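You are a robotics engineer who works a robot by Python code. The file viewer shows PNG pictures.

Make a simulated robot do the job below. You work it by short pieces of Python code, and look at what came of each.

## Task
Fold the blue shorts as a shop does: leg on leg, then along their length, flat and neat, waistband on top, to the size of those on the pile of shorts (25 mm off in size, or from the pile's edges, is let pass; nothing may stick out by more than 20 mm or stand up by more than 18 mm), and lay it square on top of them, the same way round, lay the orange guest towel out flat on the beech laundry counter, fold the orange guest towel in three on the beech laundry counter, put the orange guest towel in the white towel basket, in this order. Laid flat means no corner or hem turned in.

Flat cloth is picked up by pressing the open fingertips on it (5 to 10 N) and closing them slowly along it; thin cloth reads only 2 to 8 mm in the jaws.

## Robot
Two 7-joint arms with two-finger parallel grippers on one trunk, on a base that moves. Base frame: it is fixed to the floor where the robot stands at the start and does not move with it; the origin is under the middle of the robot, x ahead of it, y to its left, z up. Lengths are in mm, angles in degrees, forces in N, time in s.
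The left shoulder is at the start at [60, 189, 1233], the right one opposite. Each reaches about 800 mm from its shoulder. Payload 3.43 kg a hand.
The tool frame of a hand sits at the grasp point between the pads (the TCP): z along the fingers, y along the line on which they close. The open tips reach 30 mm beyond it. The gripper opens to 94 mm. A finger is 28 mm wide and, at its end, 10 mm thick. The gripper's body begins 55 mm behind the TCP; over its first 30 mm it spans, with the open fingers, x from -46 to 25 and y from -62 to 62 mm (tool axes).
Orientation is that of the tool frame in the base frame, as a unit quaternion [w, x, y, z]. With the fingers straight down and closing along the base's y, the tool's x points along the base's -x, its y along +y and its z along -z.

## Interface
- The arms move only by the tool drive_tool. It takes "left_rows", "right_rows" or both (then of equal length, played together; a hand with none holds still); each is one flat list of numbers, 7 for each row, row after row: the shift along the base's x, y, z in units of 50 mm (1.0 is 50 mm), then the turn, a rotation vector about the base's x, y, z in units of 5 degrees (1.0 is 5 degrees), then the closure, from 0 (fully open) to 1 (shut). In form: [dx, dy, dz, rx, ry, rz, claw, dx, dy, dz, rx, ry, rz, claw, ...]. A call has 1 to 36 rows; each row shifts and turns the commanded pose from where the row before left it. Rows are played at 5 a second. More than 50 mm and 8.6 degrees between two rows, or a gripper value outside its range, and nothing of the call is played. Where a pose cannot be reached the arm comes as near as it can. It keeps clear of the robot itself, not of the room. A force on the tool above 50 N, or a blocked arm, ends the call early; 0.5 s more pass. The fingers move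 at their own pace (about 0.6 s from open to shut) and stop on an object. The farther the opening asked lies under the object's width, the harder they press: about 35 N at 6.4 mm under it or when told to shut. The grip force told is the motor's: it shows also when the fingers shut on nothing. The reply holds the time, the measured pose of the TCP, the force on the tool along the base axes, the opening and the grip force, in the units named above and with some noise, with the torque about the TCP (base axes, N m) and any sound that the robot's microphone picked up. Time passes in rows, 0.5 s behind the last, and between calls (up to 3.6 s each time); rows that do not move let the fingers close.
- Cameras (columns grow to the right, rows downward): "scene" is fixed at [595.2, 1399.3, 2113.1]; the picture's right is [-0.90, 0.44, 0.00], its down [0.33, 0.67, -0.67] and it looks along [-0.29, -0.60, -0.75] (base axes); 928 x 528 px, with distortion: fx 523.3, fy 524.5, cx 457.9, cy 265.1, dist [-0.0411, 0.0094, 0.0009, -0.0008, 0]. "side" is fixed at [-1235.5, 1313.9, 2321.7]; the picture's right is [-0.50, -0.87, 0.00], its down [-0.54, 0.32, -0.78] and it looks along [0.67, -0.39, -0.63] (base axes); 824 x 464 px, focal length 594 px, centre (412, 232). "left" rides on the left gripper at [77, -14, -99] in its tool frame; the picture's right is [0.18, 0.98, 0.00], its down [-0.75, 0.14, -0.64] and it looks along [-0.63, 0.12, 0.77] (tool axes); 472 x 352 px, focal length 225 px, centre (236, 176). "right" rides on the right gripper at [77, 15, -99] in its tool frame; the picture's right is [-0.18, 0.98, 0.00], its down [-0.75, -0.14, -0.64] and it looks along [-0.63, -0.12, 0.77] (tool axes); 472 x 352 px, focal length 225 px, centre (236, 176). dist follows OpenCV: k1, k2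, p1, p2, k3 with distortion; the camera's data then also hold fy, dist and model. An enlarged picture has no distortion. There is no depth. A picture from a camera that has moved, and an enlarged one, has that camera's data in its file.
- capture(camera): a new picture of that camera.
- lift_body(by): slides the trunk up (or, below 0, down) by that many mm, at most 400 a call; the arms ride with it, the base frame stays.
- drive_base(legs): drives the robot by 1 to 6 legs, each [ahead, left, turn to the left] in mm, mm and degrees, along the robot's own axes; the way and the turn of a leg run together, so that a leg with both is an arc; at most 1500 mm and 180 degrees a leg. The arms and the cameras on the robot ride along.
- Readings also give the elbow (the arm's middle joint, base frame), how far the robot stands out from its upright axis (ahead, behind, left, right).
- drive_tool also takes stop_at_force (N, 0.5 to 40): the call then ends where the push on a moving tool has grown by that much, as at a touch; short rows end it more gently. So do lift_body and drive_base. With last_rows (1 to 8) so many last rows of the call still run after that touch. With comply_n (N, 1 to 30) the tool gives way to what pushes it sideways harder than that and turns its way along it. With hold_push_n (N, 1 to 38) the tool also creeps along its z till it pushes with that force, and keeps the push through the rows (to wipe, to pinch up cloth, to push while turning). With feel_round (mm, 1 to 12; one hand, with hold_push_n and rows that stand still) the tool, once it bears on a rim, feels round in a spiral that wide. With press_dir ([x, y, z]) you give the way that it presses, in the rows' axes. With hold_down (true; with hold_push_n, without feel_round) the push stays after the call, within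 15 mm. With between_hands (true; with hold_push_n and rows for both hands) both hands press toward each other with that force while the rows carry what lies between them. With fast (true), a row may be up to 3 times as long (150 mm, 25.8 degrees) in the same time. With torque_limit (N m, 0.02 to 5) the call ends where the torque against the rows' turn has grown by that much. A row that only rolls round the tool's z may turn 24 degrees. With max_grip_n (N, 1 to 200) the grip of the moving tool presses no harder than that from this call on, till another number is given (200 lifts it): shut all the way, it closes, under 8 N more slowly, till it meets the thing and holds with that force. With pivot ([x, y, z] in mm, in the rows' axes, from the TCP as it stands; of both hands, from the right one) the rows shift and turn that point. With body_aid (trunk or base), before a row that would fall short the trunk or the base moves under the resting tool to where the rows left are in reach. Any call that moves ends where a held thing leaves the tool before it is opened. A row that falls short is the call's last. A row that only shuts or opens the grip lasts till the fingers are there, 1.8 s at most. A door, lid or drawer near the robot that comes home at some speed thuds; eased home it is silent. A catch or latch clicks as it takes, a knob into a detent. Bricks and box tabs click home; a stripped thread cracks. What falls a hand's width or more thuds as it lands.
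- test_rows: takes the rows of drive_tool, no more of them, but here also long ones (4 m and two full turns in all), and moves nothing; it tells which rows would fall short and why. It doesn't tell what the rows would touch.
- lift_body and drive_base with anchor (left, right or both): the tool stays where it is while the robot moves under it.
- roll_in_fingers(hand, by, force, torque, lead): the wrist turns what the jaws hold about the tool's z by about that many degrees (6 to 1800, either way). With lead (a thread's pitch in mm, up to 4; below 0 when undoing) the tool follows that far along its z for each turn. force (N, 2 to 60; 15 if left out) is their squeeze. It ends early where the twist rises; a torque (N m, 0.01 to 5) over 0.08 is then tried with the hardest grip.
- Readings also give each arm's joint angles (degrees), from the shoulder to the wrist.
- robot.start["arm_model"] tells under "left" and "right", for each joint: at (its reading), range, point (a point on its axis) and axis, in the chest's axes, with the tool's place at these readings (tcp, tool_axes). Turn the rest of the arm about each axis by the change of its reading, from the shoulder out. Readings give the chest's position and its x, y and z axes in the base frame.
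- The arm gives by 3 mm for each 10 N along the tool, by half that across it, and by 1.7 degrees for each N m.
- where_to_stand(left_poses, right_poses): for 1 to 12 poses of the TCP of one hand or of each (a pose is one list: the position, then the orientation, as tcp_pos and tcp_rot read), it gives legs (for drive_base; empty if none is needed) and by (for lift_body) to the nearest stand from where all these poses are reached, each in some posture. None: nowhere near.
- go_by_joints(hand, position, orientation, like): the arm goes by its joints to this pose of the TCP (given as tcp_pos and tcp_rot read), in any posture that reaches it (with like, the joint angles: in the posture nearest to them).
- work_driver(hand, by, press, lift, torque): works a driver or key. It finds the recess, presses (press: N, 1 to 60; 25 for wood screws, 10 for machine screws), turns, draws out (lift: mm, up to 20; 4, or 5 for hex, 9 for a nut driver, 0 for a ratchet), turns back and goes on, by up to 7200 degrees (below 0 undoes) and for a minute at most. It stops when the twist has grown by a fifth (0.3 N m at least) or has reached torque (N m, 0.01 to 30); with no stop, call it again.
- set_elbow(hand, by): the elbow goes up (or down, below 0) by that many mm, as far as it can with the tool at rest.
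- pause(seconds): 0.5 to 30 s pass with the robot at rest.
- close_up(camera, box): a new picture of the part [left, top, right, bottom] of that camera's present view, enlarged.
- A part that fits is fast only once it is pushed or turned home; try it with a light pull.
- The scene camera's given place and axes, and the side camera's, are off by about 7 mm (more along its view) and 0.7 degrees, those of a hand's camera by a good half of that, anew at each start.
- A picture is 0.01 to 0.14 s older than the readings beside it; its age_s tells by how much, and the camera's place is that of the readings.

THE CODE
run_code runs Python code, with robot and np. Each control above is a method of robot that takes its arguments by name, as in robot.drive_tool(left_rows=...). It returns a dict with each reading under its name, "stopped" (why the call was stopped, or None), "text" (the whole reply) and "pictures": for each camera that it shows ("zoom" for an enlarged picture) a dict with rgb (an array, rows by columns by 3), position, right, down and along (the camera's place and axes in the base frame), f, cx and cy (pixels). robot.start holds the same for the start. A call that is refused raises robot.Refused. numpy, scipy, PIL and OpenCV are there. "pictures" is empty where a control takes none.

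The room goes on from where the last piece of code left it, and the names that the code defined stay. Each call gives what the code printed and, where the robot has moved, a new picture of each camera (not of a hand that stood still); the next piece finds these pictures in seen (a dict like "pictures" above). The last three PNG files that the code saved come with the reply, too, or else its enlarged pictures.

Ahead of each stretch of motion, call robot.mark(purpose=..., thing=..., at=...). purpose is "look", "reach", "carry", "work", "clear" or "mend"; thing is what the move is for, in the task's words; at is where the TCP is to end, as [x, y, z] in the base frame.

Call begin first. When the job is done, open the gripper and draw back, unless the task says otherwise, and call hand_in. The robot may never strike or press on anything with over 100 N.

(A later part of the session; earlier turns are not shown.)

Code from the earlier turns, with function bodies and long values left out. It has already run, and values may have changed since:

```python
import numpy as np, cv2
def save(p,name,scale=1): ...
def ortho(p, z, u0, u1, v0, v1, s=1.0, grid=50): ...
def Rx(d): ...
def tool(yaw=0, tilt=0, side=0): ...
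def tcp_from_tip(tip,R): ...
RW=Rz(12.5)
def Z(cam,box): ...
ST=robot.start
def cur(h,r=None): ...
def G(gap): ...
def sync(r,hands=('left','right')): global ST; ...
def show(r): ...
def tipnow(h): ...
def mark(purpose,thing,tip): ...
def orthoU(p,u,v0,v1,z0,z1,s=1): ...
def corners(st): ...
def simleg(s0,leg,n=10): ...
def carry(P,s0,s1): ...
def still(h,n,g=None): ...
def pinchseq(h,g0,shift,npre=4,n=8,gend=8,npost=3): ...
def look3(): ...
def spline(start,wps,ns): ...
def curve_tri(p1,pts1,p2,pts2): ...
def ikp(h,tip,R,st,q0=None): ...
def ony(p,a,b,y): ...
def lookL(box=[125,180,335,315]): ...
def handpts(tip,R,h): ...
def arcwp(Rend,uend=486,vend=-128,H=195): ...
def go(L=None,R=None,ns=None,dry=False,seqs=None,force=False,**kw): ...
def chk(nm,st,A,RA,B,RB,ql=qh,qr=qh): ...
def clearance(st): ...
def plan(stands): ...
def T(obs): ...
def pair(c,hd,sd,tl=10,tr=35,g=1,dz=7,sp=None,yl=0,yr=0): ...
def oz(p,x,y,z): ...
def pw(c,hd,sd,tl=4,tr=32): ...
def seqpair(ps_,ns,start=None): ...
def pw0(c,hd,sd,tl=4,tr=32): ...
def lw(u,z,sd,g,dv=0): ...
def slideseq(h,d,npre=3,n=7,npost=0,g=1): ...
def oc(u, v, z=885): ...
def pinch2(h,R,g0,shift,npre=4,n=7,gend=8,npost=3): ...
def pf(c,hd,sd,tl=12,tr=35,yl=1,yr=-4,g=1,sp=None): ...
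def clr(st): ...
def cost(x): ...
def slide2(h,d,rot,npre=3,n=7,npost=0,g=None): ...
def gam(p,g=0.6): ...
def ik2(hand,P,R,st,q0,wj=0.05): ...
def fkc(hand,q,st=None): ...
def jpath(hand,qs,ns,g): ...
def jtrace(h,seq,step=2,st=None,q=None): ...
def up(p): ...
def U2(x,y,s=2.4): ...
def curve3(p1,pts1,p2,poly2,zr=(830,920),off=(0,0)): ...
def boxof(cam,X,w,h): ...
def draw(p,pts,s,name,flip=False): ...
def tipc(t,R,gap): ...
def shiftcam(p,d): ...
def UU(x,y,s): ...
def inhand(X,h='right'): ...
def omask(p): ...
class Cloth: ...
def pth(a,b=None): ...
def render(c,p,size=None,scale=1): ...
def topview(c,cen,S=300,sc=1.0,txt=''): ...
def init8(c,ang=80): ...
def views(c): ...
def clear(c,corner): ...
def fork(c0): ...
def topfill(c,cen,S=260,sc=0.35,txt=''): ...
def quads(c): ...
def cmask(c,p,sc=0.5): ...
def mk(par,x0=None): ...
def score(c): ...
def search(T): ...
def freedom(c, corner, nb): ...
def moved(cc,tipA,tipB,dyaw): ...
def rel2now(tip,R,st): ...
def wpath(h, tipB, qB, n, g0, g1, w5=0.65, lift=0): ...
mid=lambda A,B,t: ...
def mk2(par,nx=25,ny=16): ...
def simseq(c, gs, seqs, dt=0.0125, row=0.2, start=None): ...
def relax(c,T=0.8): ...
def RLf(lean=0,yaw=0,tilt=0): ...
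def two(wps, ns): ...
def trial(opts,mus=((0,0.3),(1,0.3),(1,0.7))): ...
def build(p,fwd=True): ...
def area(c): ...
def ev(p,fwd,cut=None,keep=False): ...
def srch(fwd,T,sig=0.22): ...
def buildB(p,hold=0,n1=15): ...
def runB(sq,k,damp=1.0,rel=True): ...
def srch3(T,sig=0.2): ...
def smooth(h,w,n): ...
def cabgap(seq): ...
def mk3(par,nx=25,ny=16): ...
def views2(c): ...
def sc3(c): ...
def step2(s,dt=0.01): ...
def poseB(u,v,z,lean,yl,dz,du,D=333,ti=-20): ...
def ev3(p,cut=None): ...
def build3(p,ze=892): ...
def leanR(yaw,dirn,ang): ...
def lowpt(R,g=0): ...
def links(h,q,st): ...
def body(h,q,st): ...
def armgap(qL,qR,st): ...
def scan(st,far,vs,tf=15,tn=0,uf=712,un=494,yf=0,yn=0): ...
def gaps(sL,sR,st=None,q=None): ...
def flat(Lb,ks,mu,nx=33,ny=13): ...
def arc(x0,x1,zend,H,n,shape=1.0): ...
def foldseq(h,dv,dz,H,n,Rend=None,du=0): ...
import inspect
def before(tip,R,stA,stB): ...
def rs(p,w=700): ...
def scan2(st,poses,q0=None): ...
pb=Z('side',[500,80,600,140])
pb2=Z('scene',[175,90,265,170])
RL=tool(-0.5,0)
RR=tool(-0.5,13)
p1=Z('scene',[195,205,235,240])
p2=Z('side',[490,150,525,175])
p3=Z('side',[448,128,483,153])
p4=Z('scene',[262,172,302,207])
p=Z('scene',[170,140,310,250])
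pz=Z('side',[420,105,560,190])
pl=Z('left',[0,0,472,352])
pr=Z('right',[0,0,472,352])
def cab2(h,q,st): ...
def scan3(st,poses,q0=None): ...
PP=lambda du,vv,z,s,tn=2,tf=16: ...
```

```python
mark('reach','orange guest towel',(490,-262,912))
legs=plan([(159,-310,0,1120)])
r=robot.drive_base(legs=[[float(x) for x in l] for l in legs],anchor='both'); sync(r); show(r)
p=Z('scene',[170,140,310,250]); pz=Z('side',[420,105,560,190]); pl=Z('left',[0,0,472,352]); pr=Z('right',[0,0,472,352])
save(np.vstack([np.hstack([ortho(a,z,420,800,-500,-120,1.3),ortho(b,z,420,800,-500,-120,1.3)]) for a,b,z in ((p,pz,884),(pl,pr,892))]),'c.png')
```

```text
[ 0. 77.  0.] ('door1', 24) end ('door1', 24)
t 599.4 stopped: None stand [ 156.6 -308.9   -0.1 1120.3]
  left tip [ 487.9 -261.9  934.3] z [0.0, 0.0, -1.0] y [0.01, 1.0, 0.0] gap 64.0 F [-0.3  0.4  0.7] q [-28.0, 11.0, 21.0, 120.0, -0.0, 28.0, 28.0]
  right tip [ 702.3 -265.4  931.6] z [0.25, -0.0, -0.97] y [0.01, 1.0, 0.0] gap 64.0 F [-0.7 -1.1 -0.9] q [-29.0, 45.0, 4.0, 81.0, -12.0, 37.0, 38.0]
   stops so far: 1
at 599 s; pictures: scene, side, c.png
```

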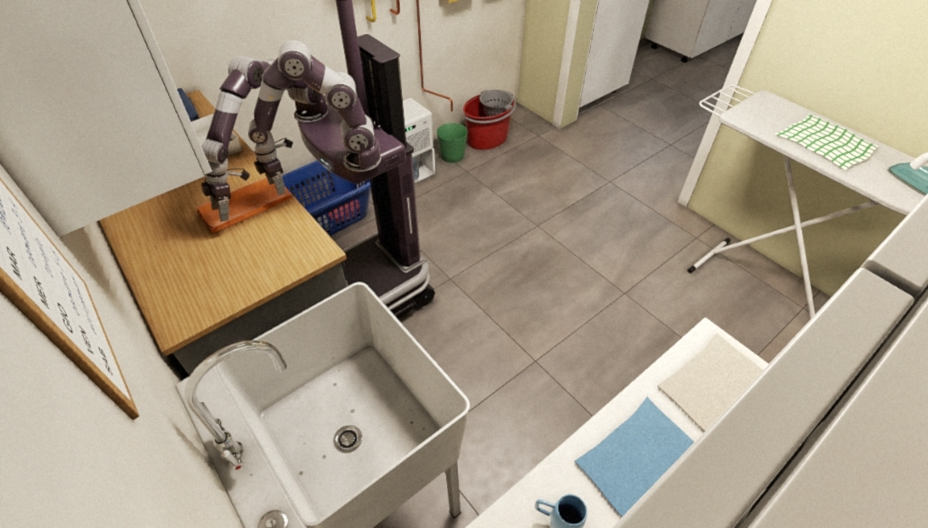

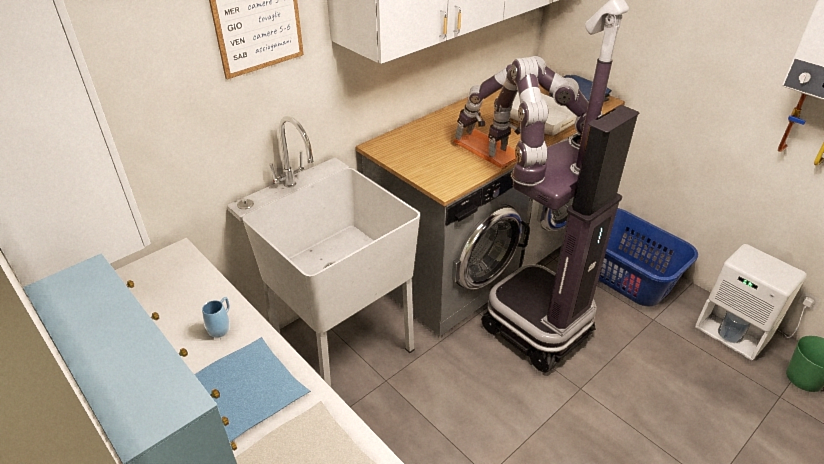

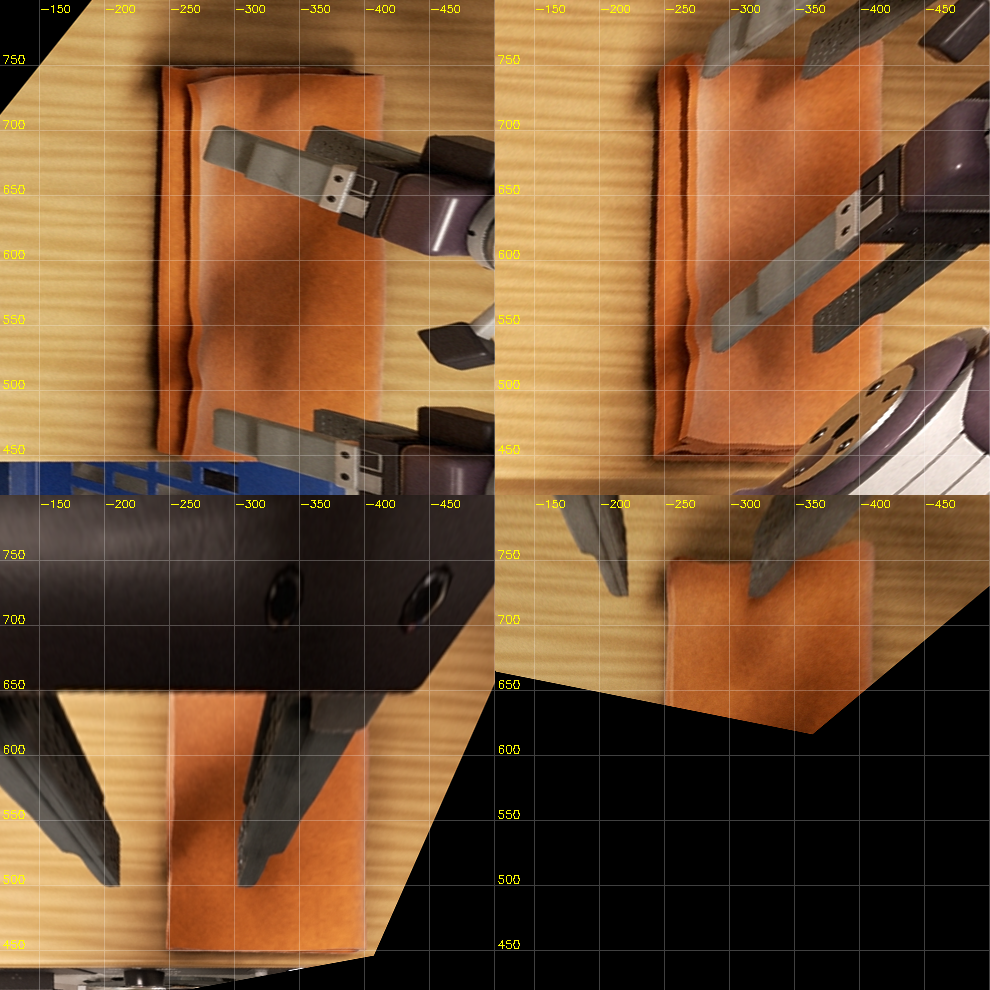

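```python
TL={'left':2,'right':16}; UH={'left':491,'right':704}
def cpose(h,cv,cz,g,th):
    R=tool(0,TL[h],-th); c=np.array([UH[h],cv,cz]); return (c+g/2*R[:,1],R,G(g))
wl=cpose('left',-293,888.5,56,7.5); wr=cpose('right',-294,890.5,56,7.5)
r=go(L=[(wl[0]+[0,1,18],wl[1],wl[2]),wl],R=[(wr[0]+[0,1,18],wr[1],wr[2]),wr],ns=[3,3])
r=go(seqs={'left':still('left',4),'right':still('right',4)},hold_push_n=6,press_dir=[0,0,-1])
for h in ('left','right'):
    P,R=cur(h); tip=P+30*R[:,2]; g=r[h+'_finger_gap']; print(h,'inner',tip-g/2*R[:,1],'outer',tip+(g/2+10)*R[:,1],[ (k,RW.T@np.array(r[k])) for k in r if k.startswith(h) and 'torque' in k])
save(np.hstack([up(Z('left',[60,20,400,240])),up(Z('right',[60,20,400,240]))]),'a.png'); save(Z('scene',[190,165,300,245]),'b.png')
```

```text
left rows 6 max step 12 mm 2.6 deg
right rows 6 max step 11 mm 2.6 deg
t 601.0 stopped: None stand [ 156.6 -309.1   -0.1 1120.3]
  left tip [ 491.2 -264.5  885.4] z [0.04, -0.14, -0.99] y [0.0, 0.99, -0.14] gap 55.8 F [-0.3  0.4  0.7] q [-23.0, 13.0, 31.0, 118.0, 26.0, 14.0, -2.0]
  right tip [ 704.2 -265.7  887.4] z [0.28, -0.13, -0.95] y [0.0, 0.99, -0.13] gap 56.2 F [-0.9 -0.5 -0.8] q [-32.0, 52.0, 6.0, 76.0, -24.0, 38.0, 49.0]
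   left joints allow a turn about the tool's z of: [180.0, -180.0] | right joints allow a turn about the tool's z of: [120.0, -220.0] | stops so far: 1
left rows 4 max step 0 mm 0.0 deg
right rows 4 max step 0 mm 0.0 deg
t 602.1 stopped: None stand [ 156.6 -309.1   -0.1 1120.6]
  left tip [ 490.5 -265.1  881.2] z [0.04, -0.14, -0.99] y [0.0, 0.99, -0.14] gap 55.8 F [0.3 1.4 3.6] q [-23.0, 13.0, 32.0, 117.0, 27.0, 14.0, -3.0]
  right tip [ 704.1 -265.1  882.1] z [0.28, -0.13, -0.95] y [0.0, 0.99, -0.13] gap 55.8 F [-0.6 -2.6  8.1] q [-32.0, 52.0, 6.0, 76.0, -25.0, 38.0, 50.0]
   left joints allow a turn about the tool's z of: [180.0, -190.0] | right joints allow a turn about the tool's z of: [120.0, -220.0] | stops so far: 1
left inner [ 490.4 -292.7  885. ] outer [ 490.5 -227.6  876. ] []
right inner [ 704.  -292.7  885.8] outer [ 704.1 -227.5  877. ] []
at 602 s; pictures: scene, right, left, side, a.png, b.png
```

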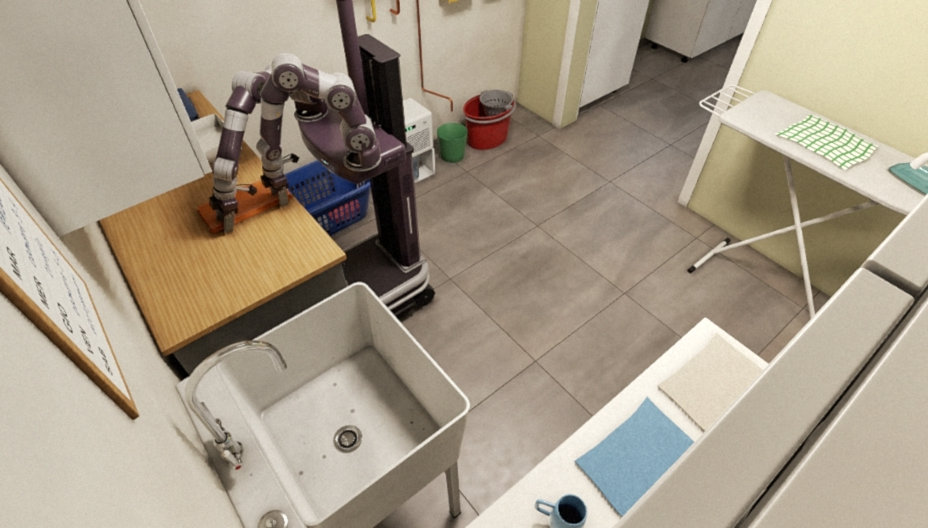

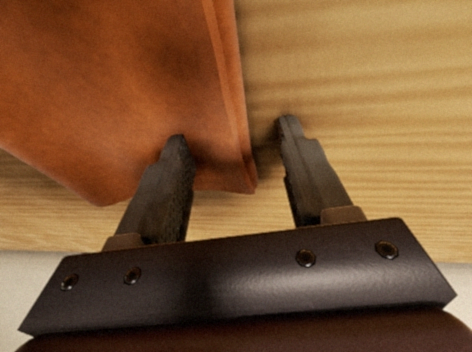

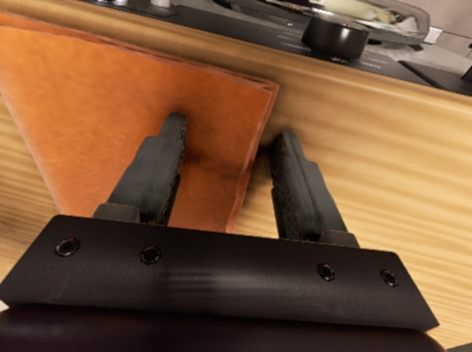

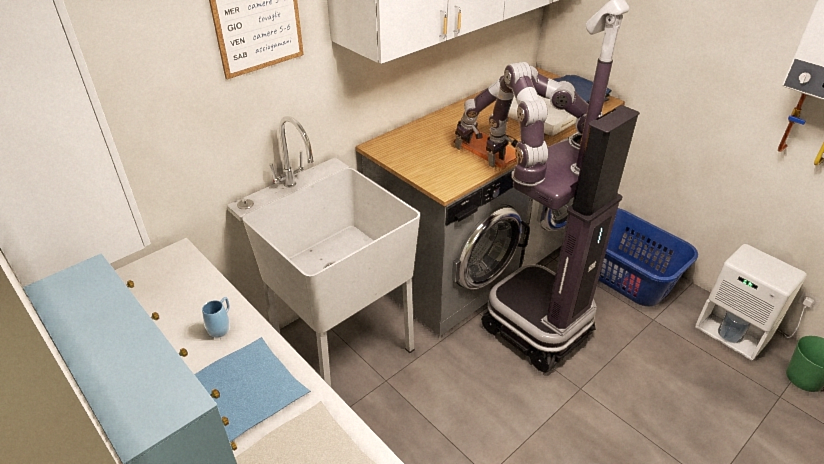

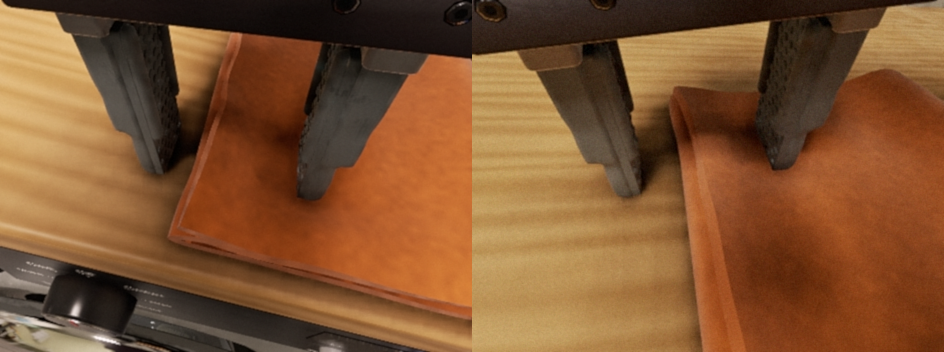

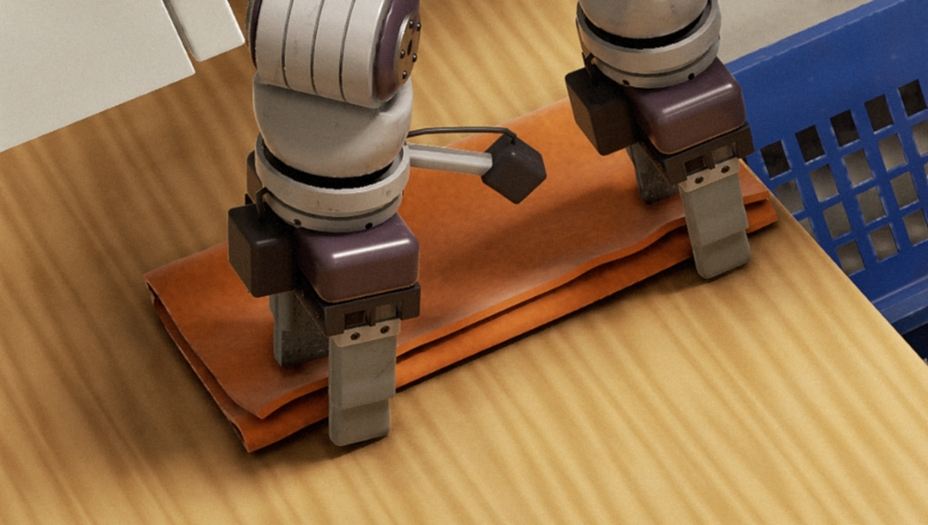

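```python
print(r['text'])
```

```text
time_s: 602.1
left_tcp_pos: [534.3, -148.9, 910.9]
left_tcp_rot: [0.025, -0.109, 0.992, -0.066]
left_contact_force: [0.0, 1.4, 3.6]
left_mean force: [0.1, 0.6, 1.77]
left_moment: [-0.1, -0.04, 0.01]
left_finger_gap: 55.8
left_finger_force: 0.1
left_joint angles: [-23.0, 13.1, 32.2, 117.3, 27.4, 13.9, -3.1]
left_elbow: [408.9, -101.9, 1362.0]
right_tcp_pos: [735.7, -104.5, 910.6]
right_tcp_rot: [0.148, -0.116, 0.981, -0.05]
right_contact_force: [0.0, -2.7, 8.1]
right_mean force: [-0.26, -1.23, 2.98]
right_moment: [0.06, -0.08, 0.01]
right_finger_gap: 55.8
right_finger_force: 0.0
right_joint angles: [-32.1, 52.2, 6.3, 76.1, -24.7, 37.8, 49.5]
right_elbow: [517.8, -244.0, 1271.1]
left joints allow a turn about the tool's z of: [180.0, -190.0]
right joints allow a turn about the tool's z of: [120.0, -220.0]
trunk travel left (down, up): [-693.0, 297.0]
robot x, y, heading: [219.8, -267.9, 12.4]
stands out: [570.0, 260.0, 280.0, 280.0]
chest position: [220.5, -267.0, 1120.6]
chest axes: [[0.9772, 0.2122, -0.0008], [-0.2122, 0.9772, -0.0001], [0.0008, 0.0003, 1.0]]
stops so far: 1
at 602 s; pictures: none, as the robot has not moved
```

```python
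def edgepinch(h,D,thmax=14,npre=2,n=8,gend=14,shift=3,npost=3):
    P,R=cur(h); g0=ST[h+'_finger_gap']; c0=P+30*R[:,2]-g0/2*R[:,1]; th0=-np.degrees(np.arcsin(R[2,1])); s=[(P,R,G(56))]*npre
    D0=(g0+10)*np.sin(np.radians(th0))
    for k in range(1,n+1):
        g=56+(gend-56)*k/n; Dk=D0+(D-D0)*min(1,k/2); th=min(thmax,np.degrees(np.arcsin(Dk/(g+10)))); Rk=Rx(-(th-th0))@R
        c=c0+[0,((56-g)/2+shift*k/n),0]; s.append((c+g/2*Rk[:,1]-30*Rk[:,2],Rk,G(g)))
    return s+[(s[-1][0],s[-1][1],1.0)]*npost
sL=edgepinch('left',9.3); sR=edgepinch('right',7.8)
gaps(sL,sR)
r=go(seqs={'left':sL,'right':sR},hold_push_n=7,press_dir=[0,0,-1])
save(np.hstack([up(Z('left',[60,20,400,240])),up(Z('right',[60,20,400,240]))]),'a.png'); save(Z('scene',[190,165,300,245]),'b.png'); save(Z('side',[450,125,530,175]),'c.png')
```

```text
gap,j6L,j6R,err [(8, 14, 37, 0), (11, 14, 38, 0), (12, 14, 41, 0), (9, 15, 44, 0), (7, 15, 46, 0), (7, 15, 46, 0)]
left rows 13 max step 1 mm 1.6 deg
right rows 13 max step 1 mm 1.8 deg
t 605.3 stopped: None stand [ 156.6 -309.    -0.1 1120.2]
  left tip [ 490.7 -263.   883.5] z [0.04, -0.24, -0.97] y [0.0, 0.97, -0.24] gap 12.9 F [-0.4 -1.2  7.3] q [-18.0, 4.0, 46.0, 111.0, 45.0, 18.0, -25.0]
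  right tip [ 703.2 -262.6  883.8] z [0.28, -0.24, -0.93] y [-0.0, 0.97, -0.25] gap 9.0 F [-1.6 -2.5  7.2] q [-35.0, 56.0, 5.0, 71.0, -29.0, 46.0, 52.0]
   left joints allow a turn about the tool's z of: [160.0, -230.0] | right joints allow a turn about the tool's z of: [120.0, -220.0] | stops so far: 1
at 605 s; pictures: scene, right, left, side, a.png, b.png, c.png
```

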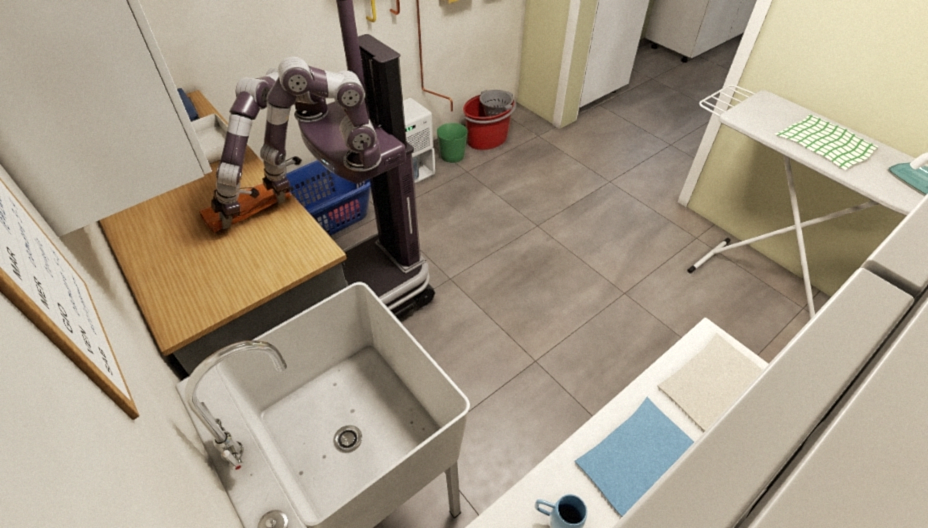

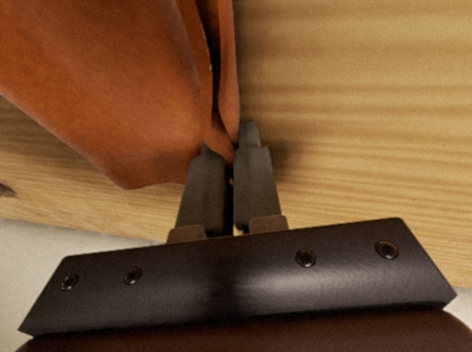

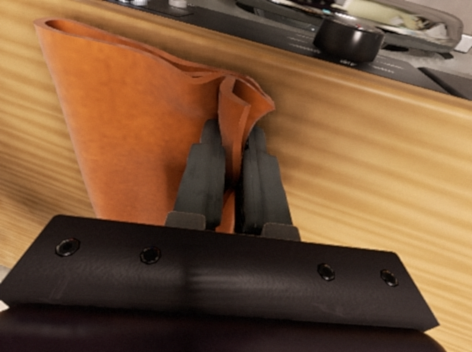

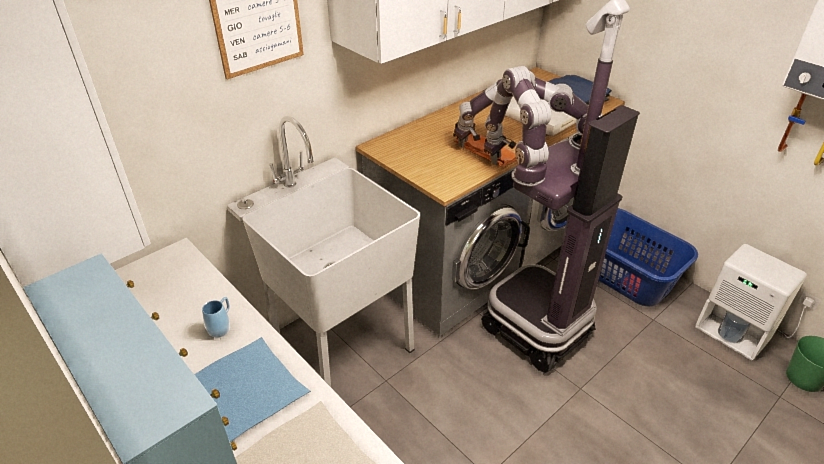

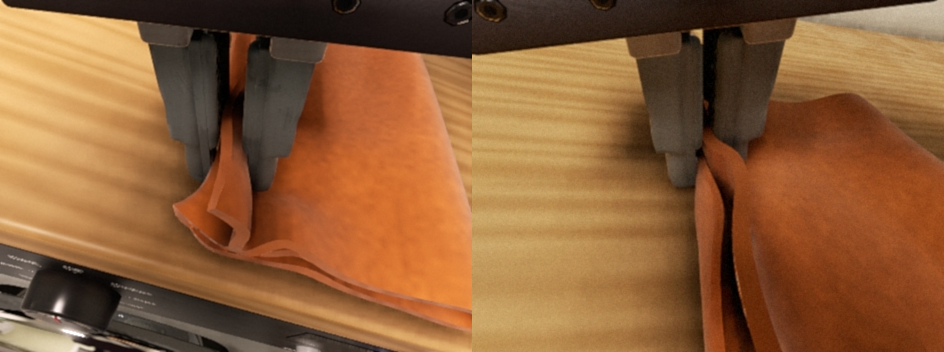

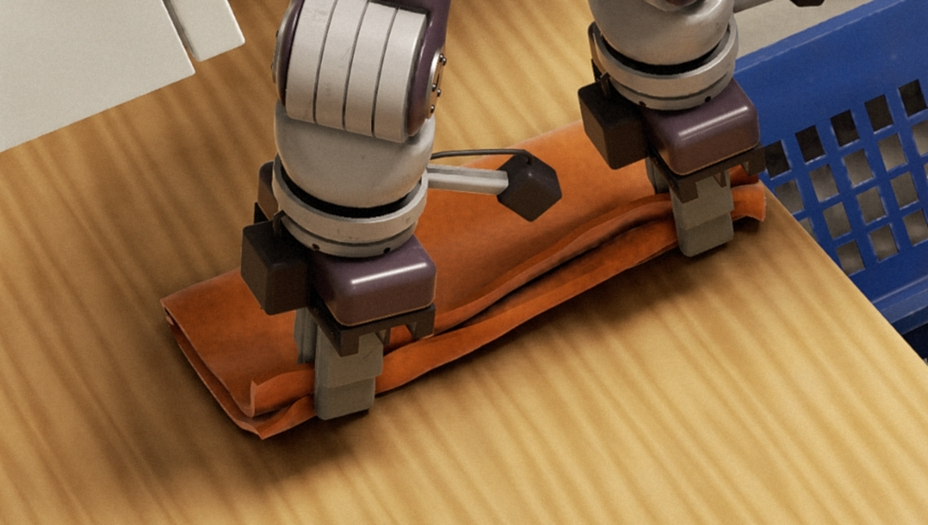

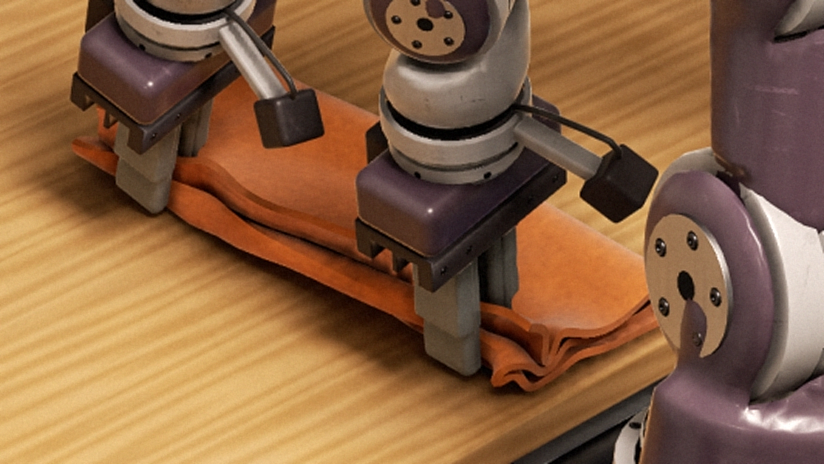

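```python
mark('carry','orange guest towel',(543,-705,925))
def W2(du,v,z,s): return (((491+du,v,z),tool(0,2,s),1.0),((703+du,v,z),tool(0,16,s),1.0))
ws=[W2(0,-268,908,-13),W2(3,-292,948,-10)]
sL=spline(tipnow('left'),[w[0] for w in ws],[3,4]); sR=spline(tipnow('right'),[w[1] for w in ws],[3,4]); gaps(sL,sR)
r=go(seqs={'left':sL,'right':sR})
save(np.hstack([up(Z('left',[60,0,400,240])),up(Z('right',[60,0,400,240]))]),'a.png'); save(Z('scene',[190,160,300,240]),'b.png'); save(Z('side',[450,120,530,170]),'c.png')
```

```text
gap,j6L,j6R,err [(10, 20, 46, 0), (10, 23, 46, 0), (7, 28, 45, 0)]
left rows 7 max step 14 mm 0.8 deg
right rows 7 max step 14 mm 0.8 deg
t 607.9 stopped: None stand [ 156.6 -309.1   -0.1 1120.3]
  left tip [ 493.7 -290.1  945.3] z [0.03, -0.16, -0.99] y [-0.0, 0.99, -0.16] gap 12.1 F [1.  0.3 0.3] q [-26.0, 7.0, 25.0, 118.0, 18.0, 25.0, 11.0]
  right tip [ 706.5 -291.9  945.1] z [0.27, -0.16, -0.95] y [0.0, 0.99, -0.17] gap 7.4 F [-1.6 -0.9 -1.4] q [-30.0, 45.0, 4.0, 79.0, -23.0, 45.0, 44.0]
   left joints allow a turn about the tool's z of: [180.0, -160.0] | right joints allow a turn about the tool's z of: [130.0, -210.0] | stops so far: 1
at 608 s; pictures: scene, right, left, side, a.png, b.png, c.png
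```

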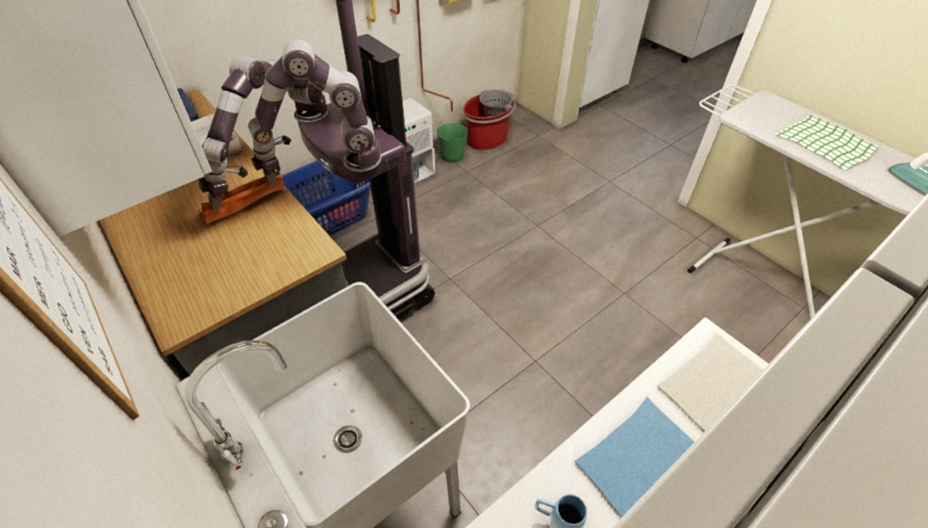

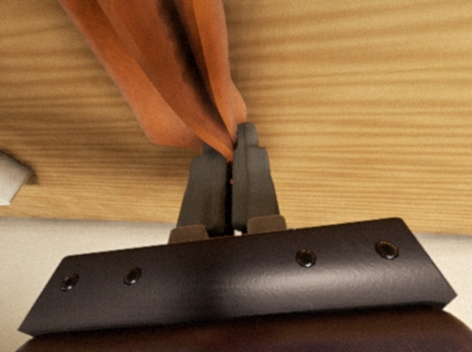

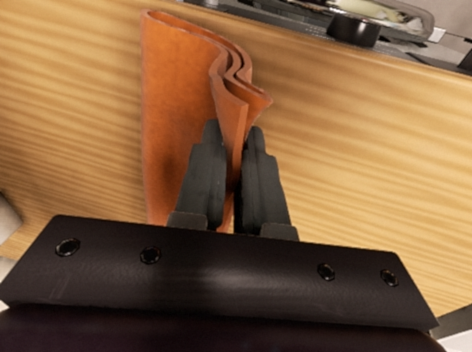

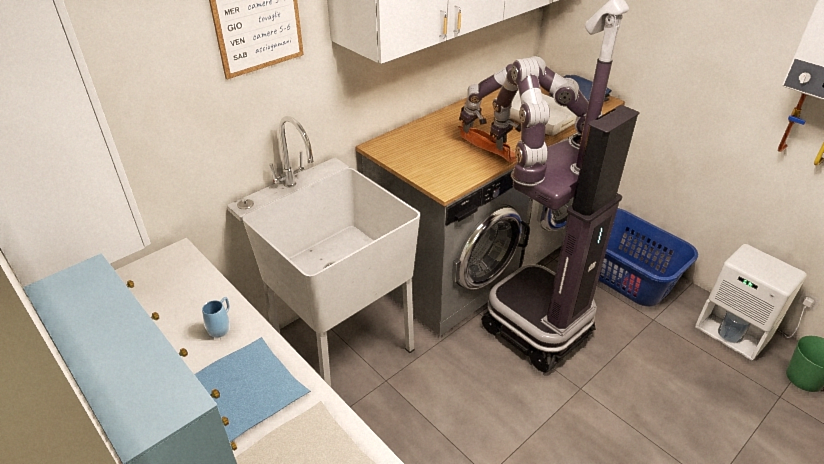

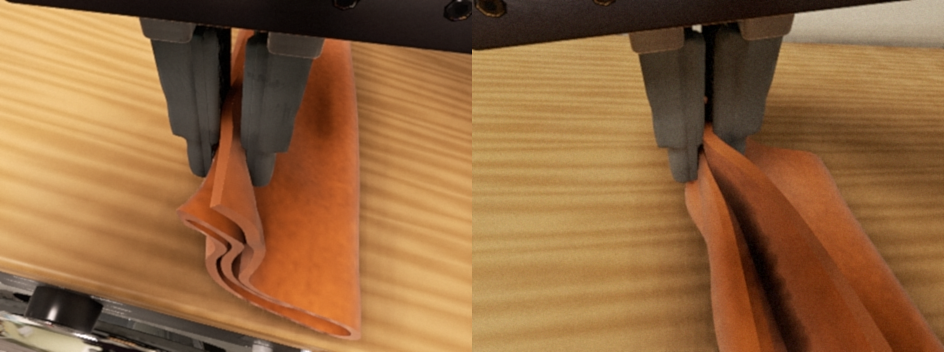

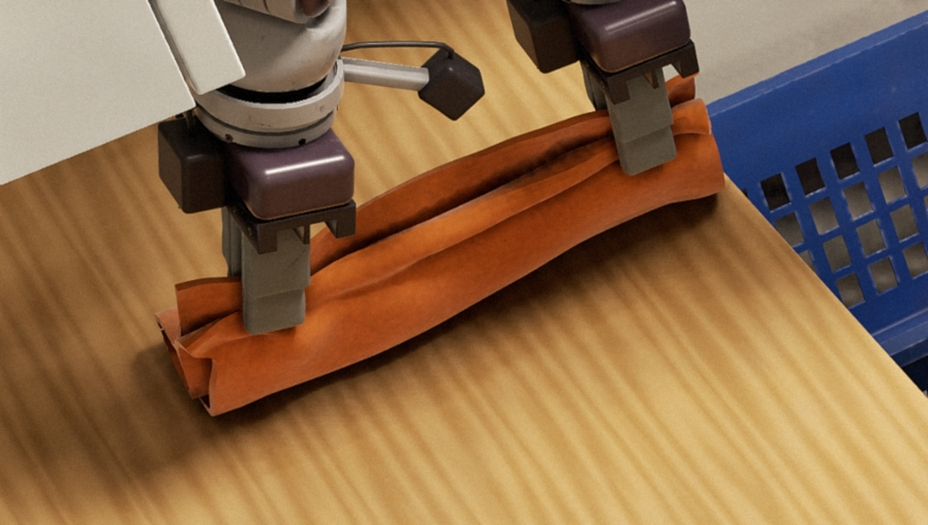

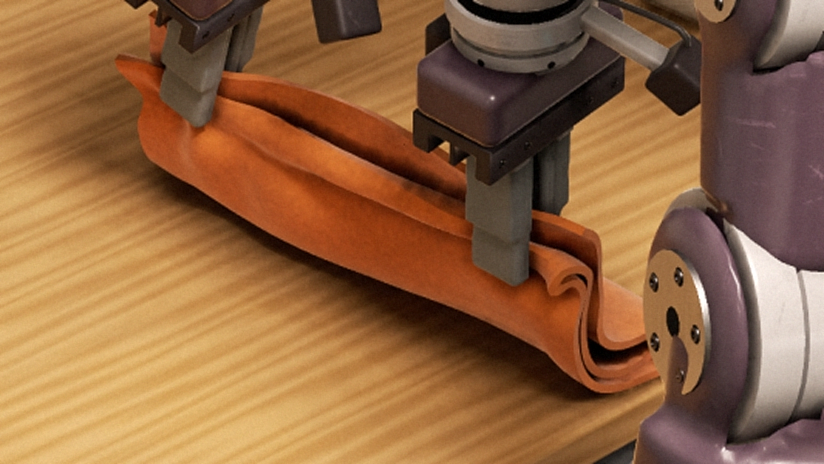

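```python
def W2(du,v,z,s,sp=1): return (((491+du-sp,v,z),tool(0,2,s),1.0),((703+du+sp,v,z),tool(0,16,s),1.0))
ws=[W2(8,-352,976,-8)]
sL=spline(tipnow('left'),[w[0] for w in ws],[5]); sR=spline(tipnow('right'),[w[1] for w in ws],[5]); gaps(sL,sR)
r=go(seqs={'left':sL,'right':sR})
r=robot.lift_body(by=118); sync(r); show(r)
save(np.hstack([up(Z('left',[60,0,400,240])),up(Z('right',[60,0,400,240]))]),'a.png'); pS=Z('scene',[180,125,310,225]); save(pS,'b.png'); pD=Z('side',[440,85,570,170]); save(pD,'c.png')
```

```text
gap,j6L,j6R,err [(5, 28, 43, 0), (1, 32, 42, 0)]
left rows 5 max step 18 mm 0.3 deg
right rows 5 max step 17 mm 0.4 deg
t 609.3 stopped: None stand [ 156.6 -309.    -0.1 1120.3]
  left tip [ 498.2 -352.2  976.2] z [0.03, -0.14, -0.99] y [-0.01, 0.99, -0.14] gap 12.1 F [1.6 0.8 0.3] q [-36.0, 11.0, 19.0, 111.0, 10.0, 33.0, 28.0]
  right tip [ 711.9 -352.7  975.6] z [0.28, -0.13, -0.95] y [0.0, 0.99, -0.14] gap 7.4 F [-2.7 -0.8 -1.2] q [-23.0, 37.0, 5.0, 86.0, -20.0, 41.0, 35.0]
   left joints allow a turn about the tool's z of: [200.0, -140.0] | right joints allow a turn about the tool's z of: [130.0, -200.0] | stops so far: 1
t 611.3 stopped: None stand [ 156.6 -309.1   -0.1 1238.4]
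  left tip [ 498.5 -352.5 1093.2] z [0.03, -0.14, -0.99] y [-0.01, 0.99, -0.14] gap 12.1 F [1.5 0.4 0.1] q [-36.0, 11.0, 19.0, 111.0, 10.0, 33.0, 28.0]
  right tip [ 712.1 -352.3 1092.7] z [0.28, -0.13, -0.95] y [0.0, 0.99, -0.14] gap 7.4 F [-2.3 -0.9 -1.2] q [-23.0, 37.0, 5.0, 86.0, -20.0, 41.0, 35.0]
   stops so far: 1
at 613 s; pictures: scene, right, left, side, a.png, b.png, c.png
```

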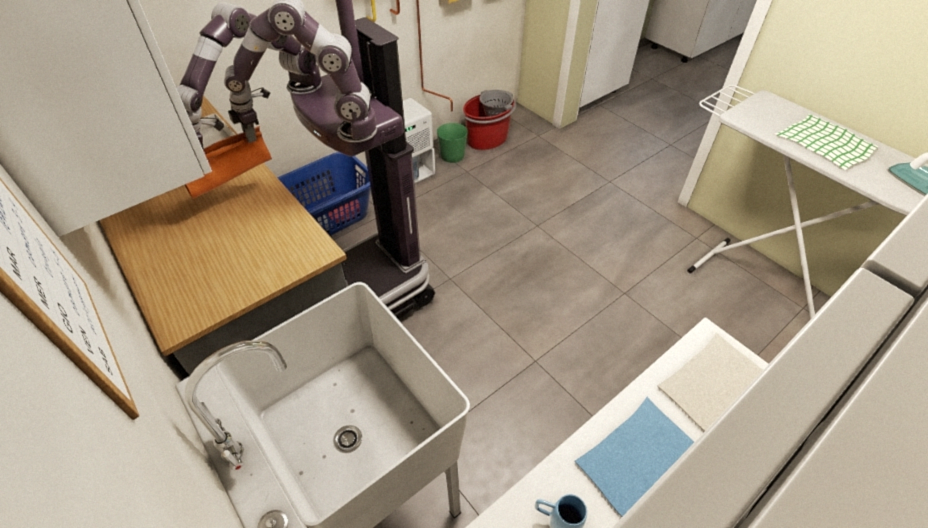

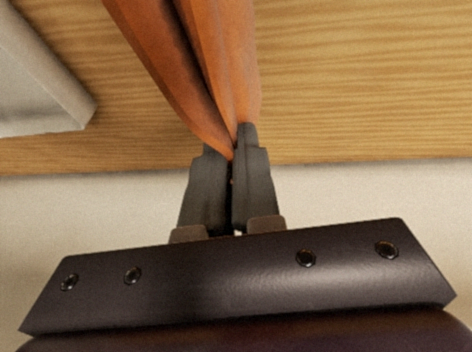

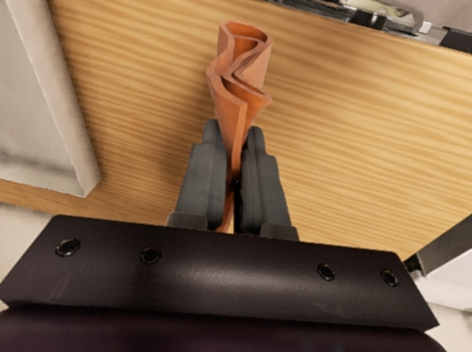

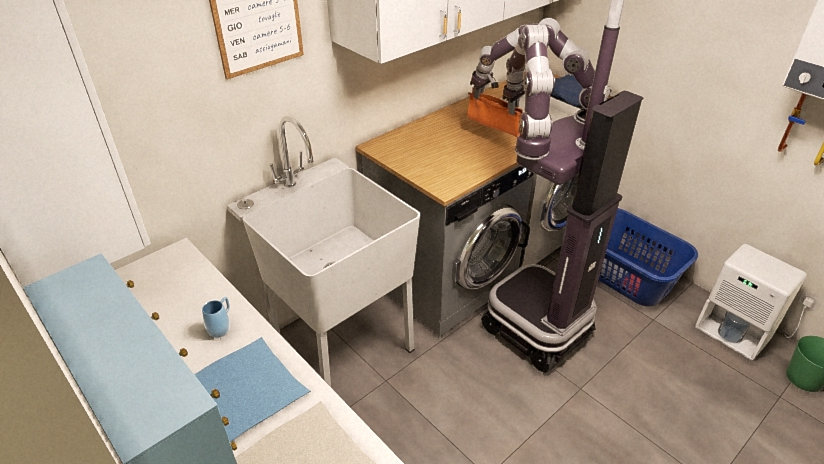

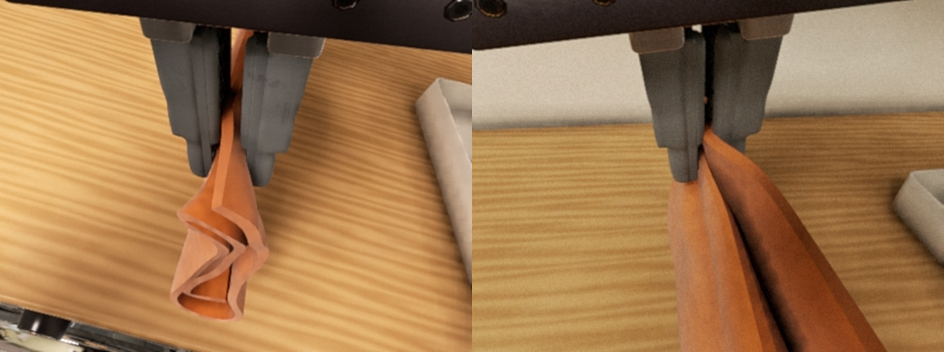

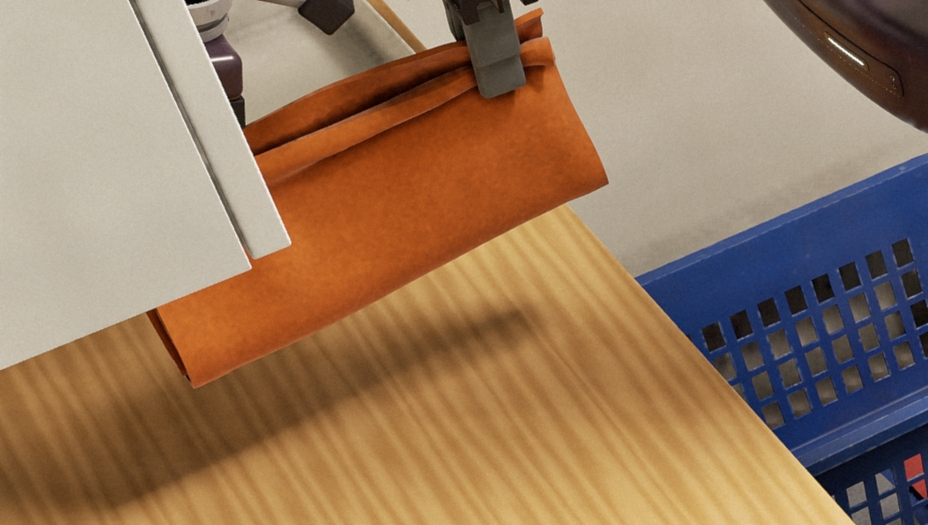

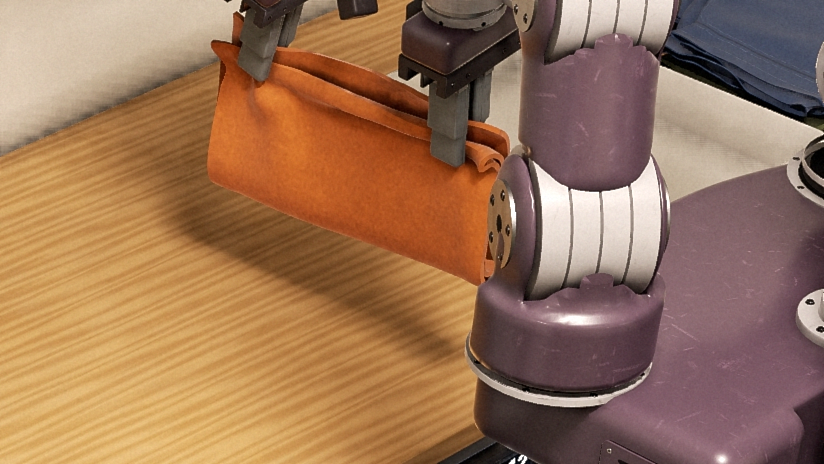

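```python
print('far',T([(pS,195,386),(pD,210,180)]),'near',T([(pS,608,182),(pD,482,282)]))
legs=plan([(159,-586,0,1238)])
pl=Z('left',[0,0,472,352]); pr=Z('right',[0,0,472,352])
save(np.hstack([ortho(pl,940,420,900,-950,-560,1.2),ortho(pr,940,420,900,-950,-560,1.2)]),'c.png')
```

```text
far (array([ 745.8, -336.5,  977.6]), [1.2, 1.2]) near (array([ 453.4, -342.9,  999.6]), [2.9, 2.9])
[   3. -277.    0.] ('floorbasket', 23) end ('floorbasket', 23)
at 613 s; pictures: c.png
```

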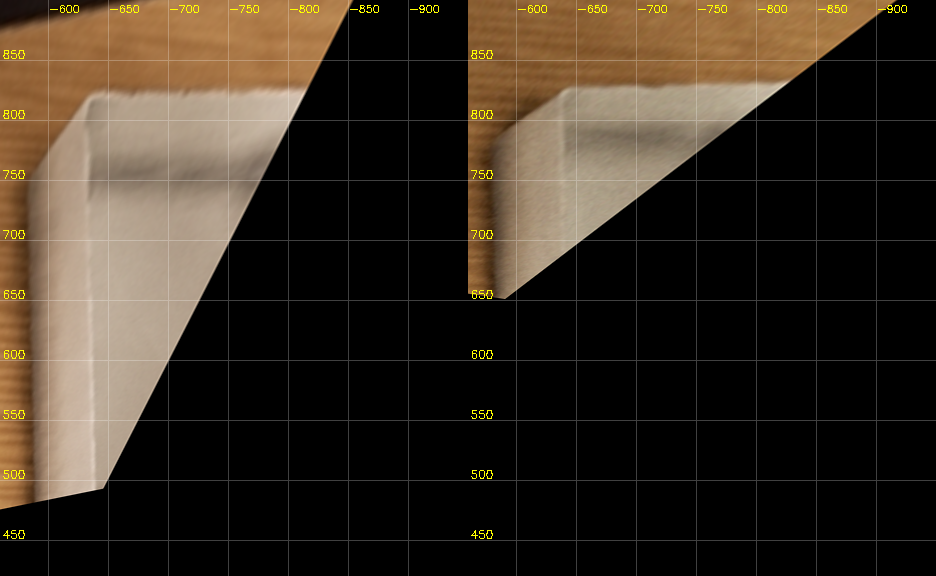

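```python
legs=plan([(159,-578,0,1238)])
r=robot.drive_base(legs=[[float(x) for x in l] for l in legs]); sync(r); show(r)
pl=Z('left',[0,0,472,352]); pr=Z('right',[0,0,472,352])
save(np.vstack([np.hstack([ortho(pl,z,420,900,-950,-560,1.2),ortho(pr,z,420,900,-950,-560,1.2)]) for z in (940,879)]),'c.png')
pD=Z('side',[490,65,610,150]); save(pD,'a.png')
```

```text
[   3. -269.    0.] ('door2', 24) end ('door2', 24)
t 615.2 stopped: None stand [ 156.1 -574.8    0.  1238.4]
  left tip [ 500.4 -616.8 1093.7] z [0.03, -0.14, -0.99] y [-0.01, 0.99, -0.14] gap 12.1 F [1.4 0.2 0.6] q [-36.0, 11.0, 19.0, 111.0, 10.0, 33.0, 28.0]
  right tip [ 713.9 -615.6 1093.4] z [0.28, -0.13, -0.95] y [-0.0, 0.99, -0.14] gap 7.4 F [-2.3 -0.8 -1.3] q [-22.0, 37.0, 5.0, 86.0, -20.0, 41.0, 35.0]
   stops so far: 1
at 615 s; pictures: scene, right, left, side, c.png, a.png
```

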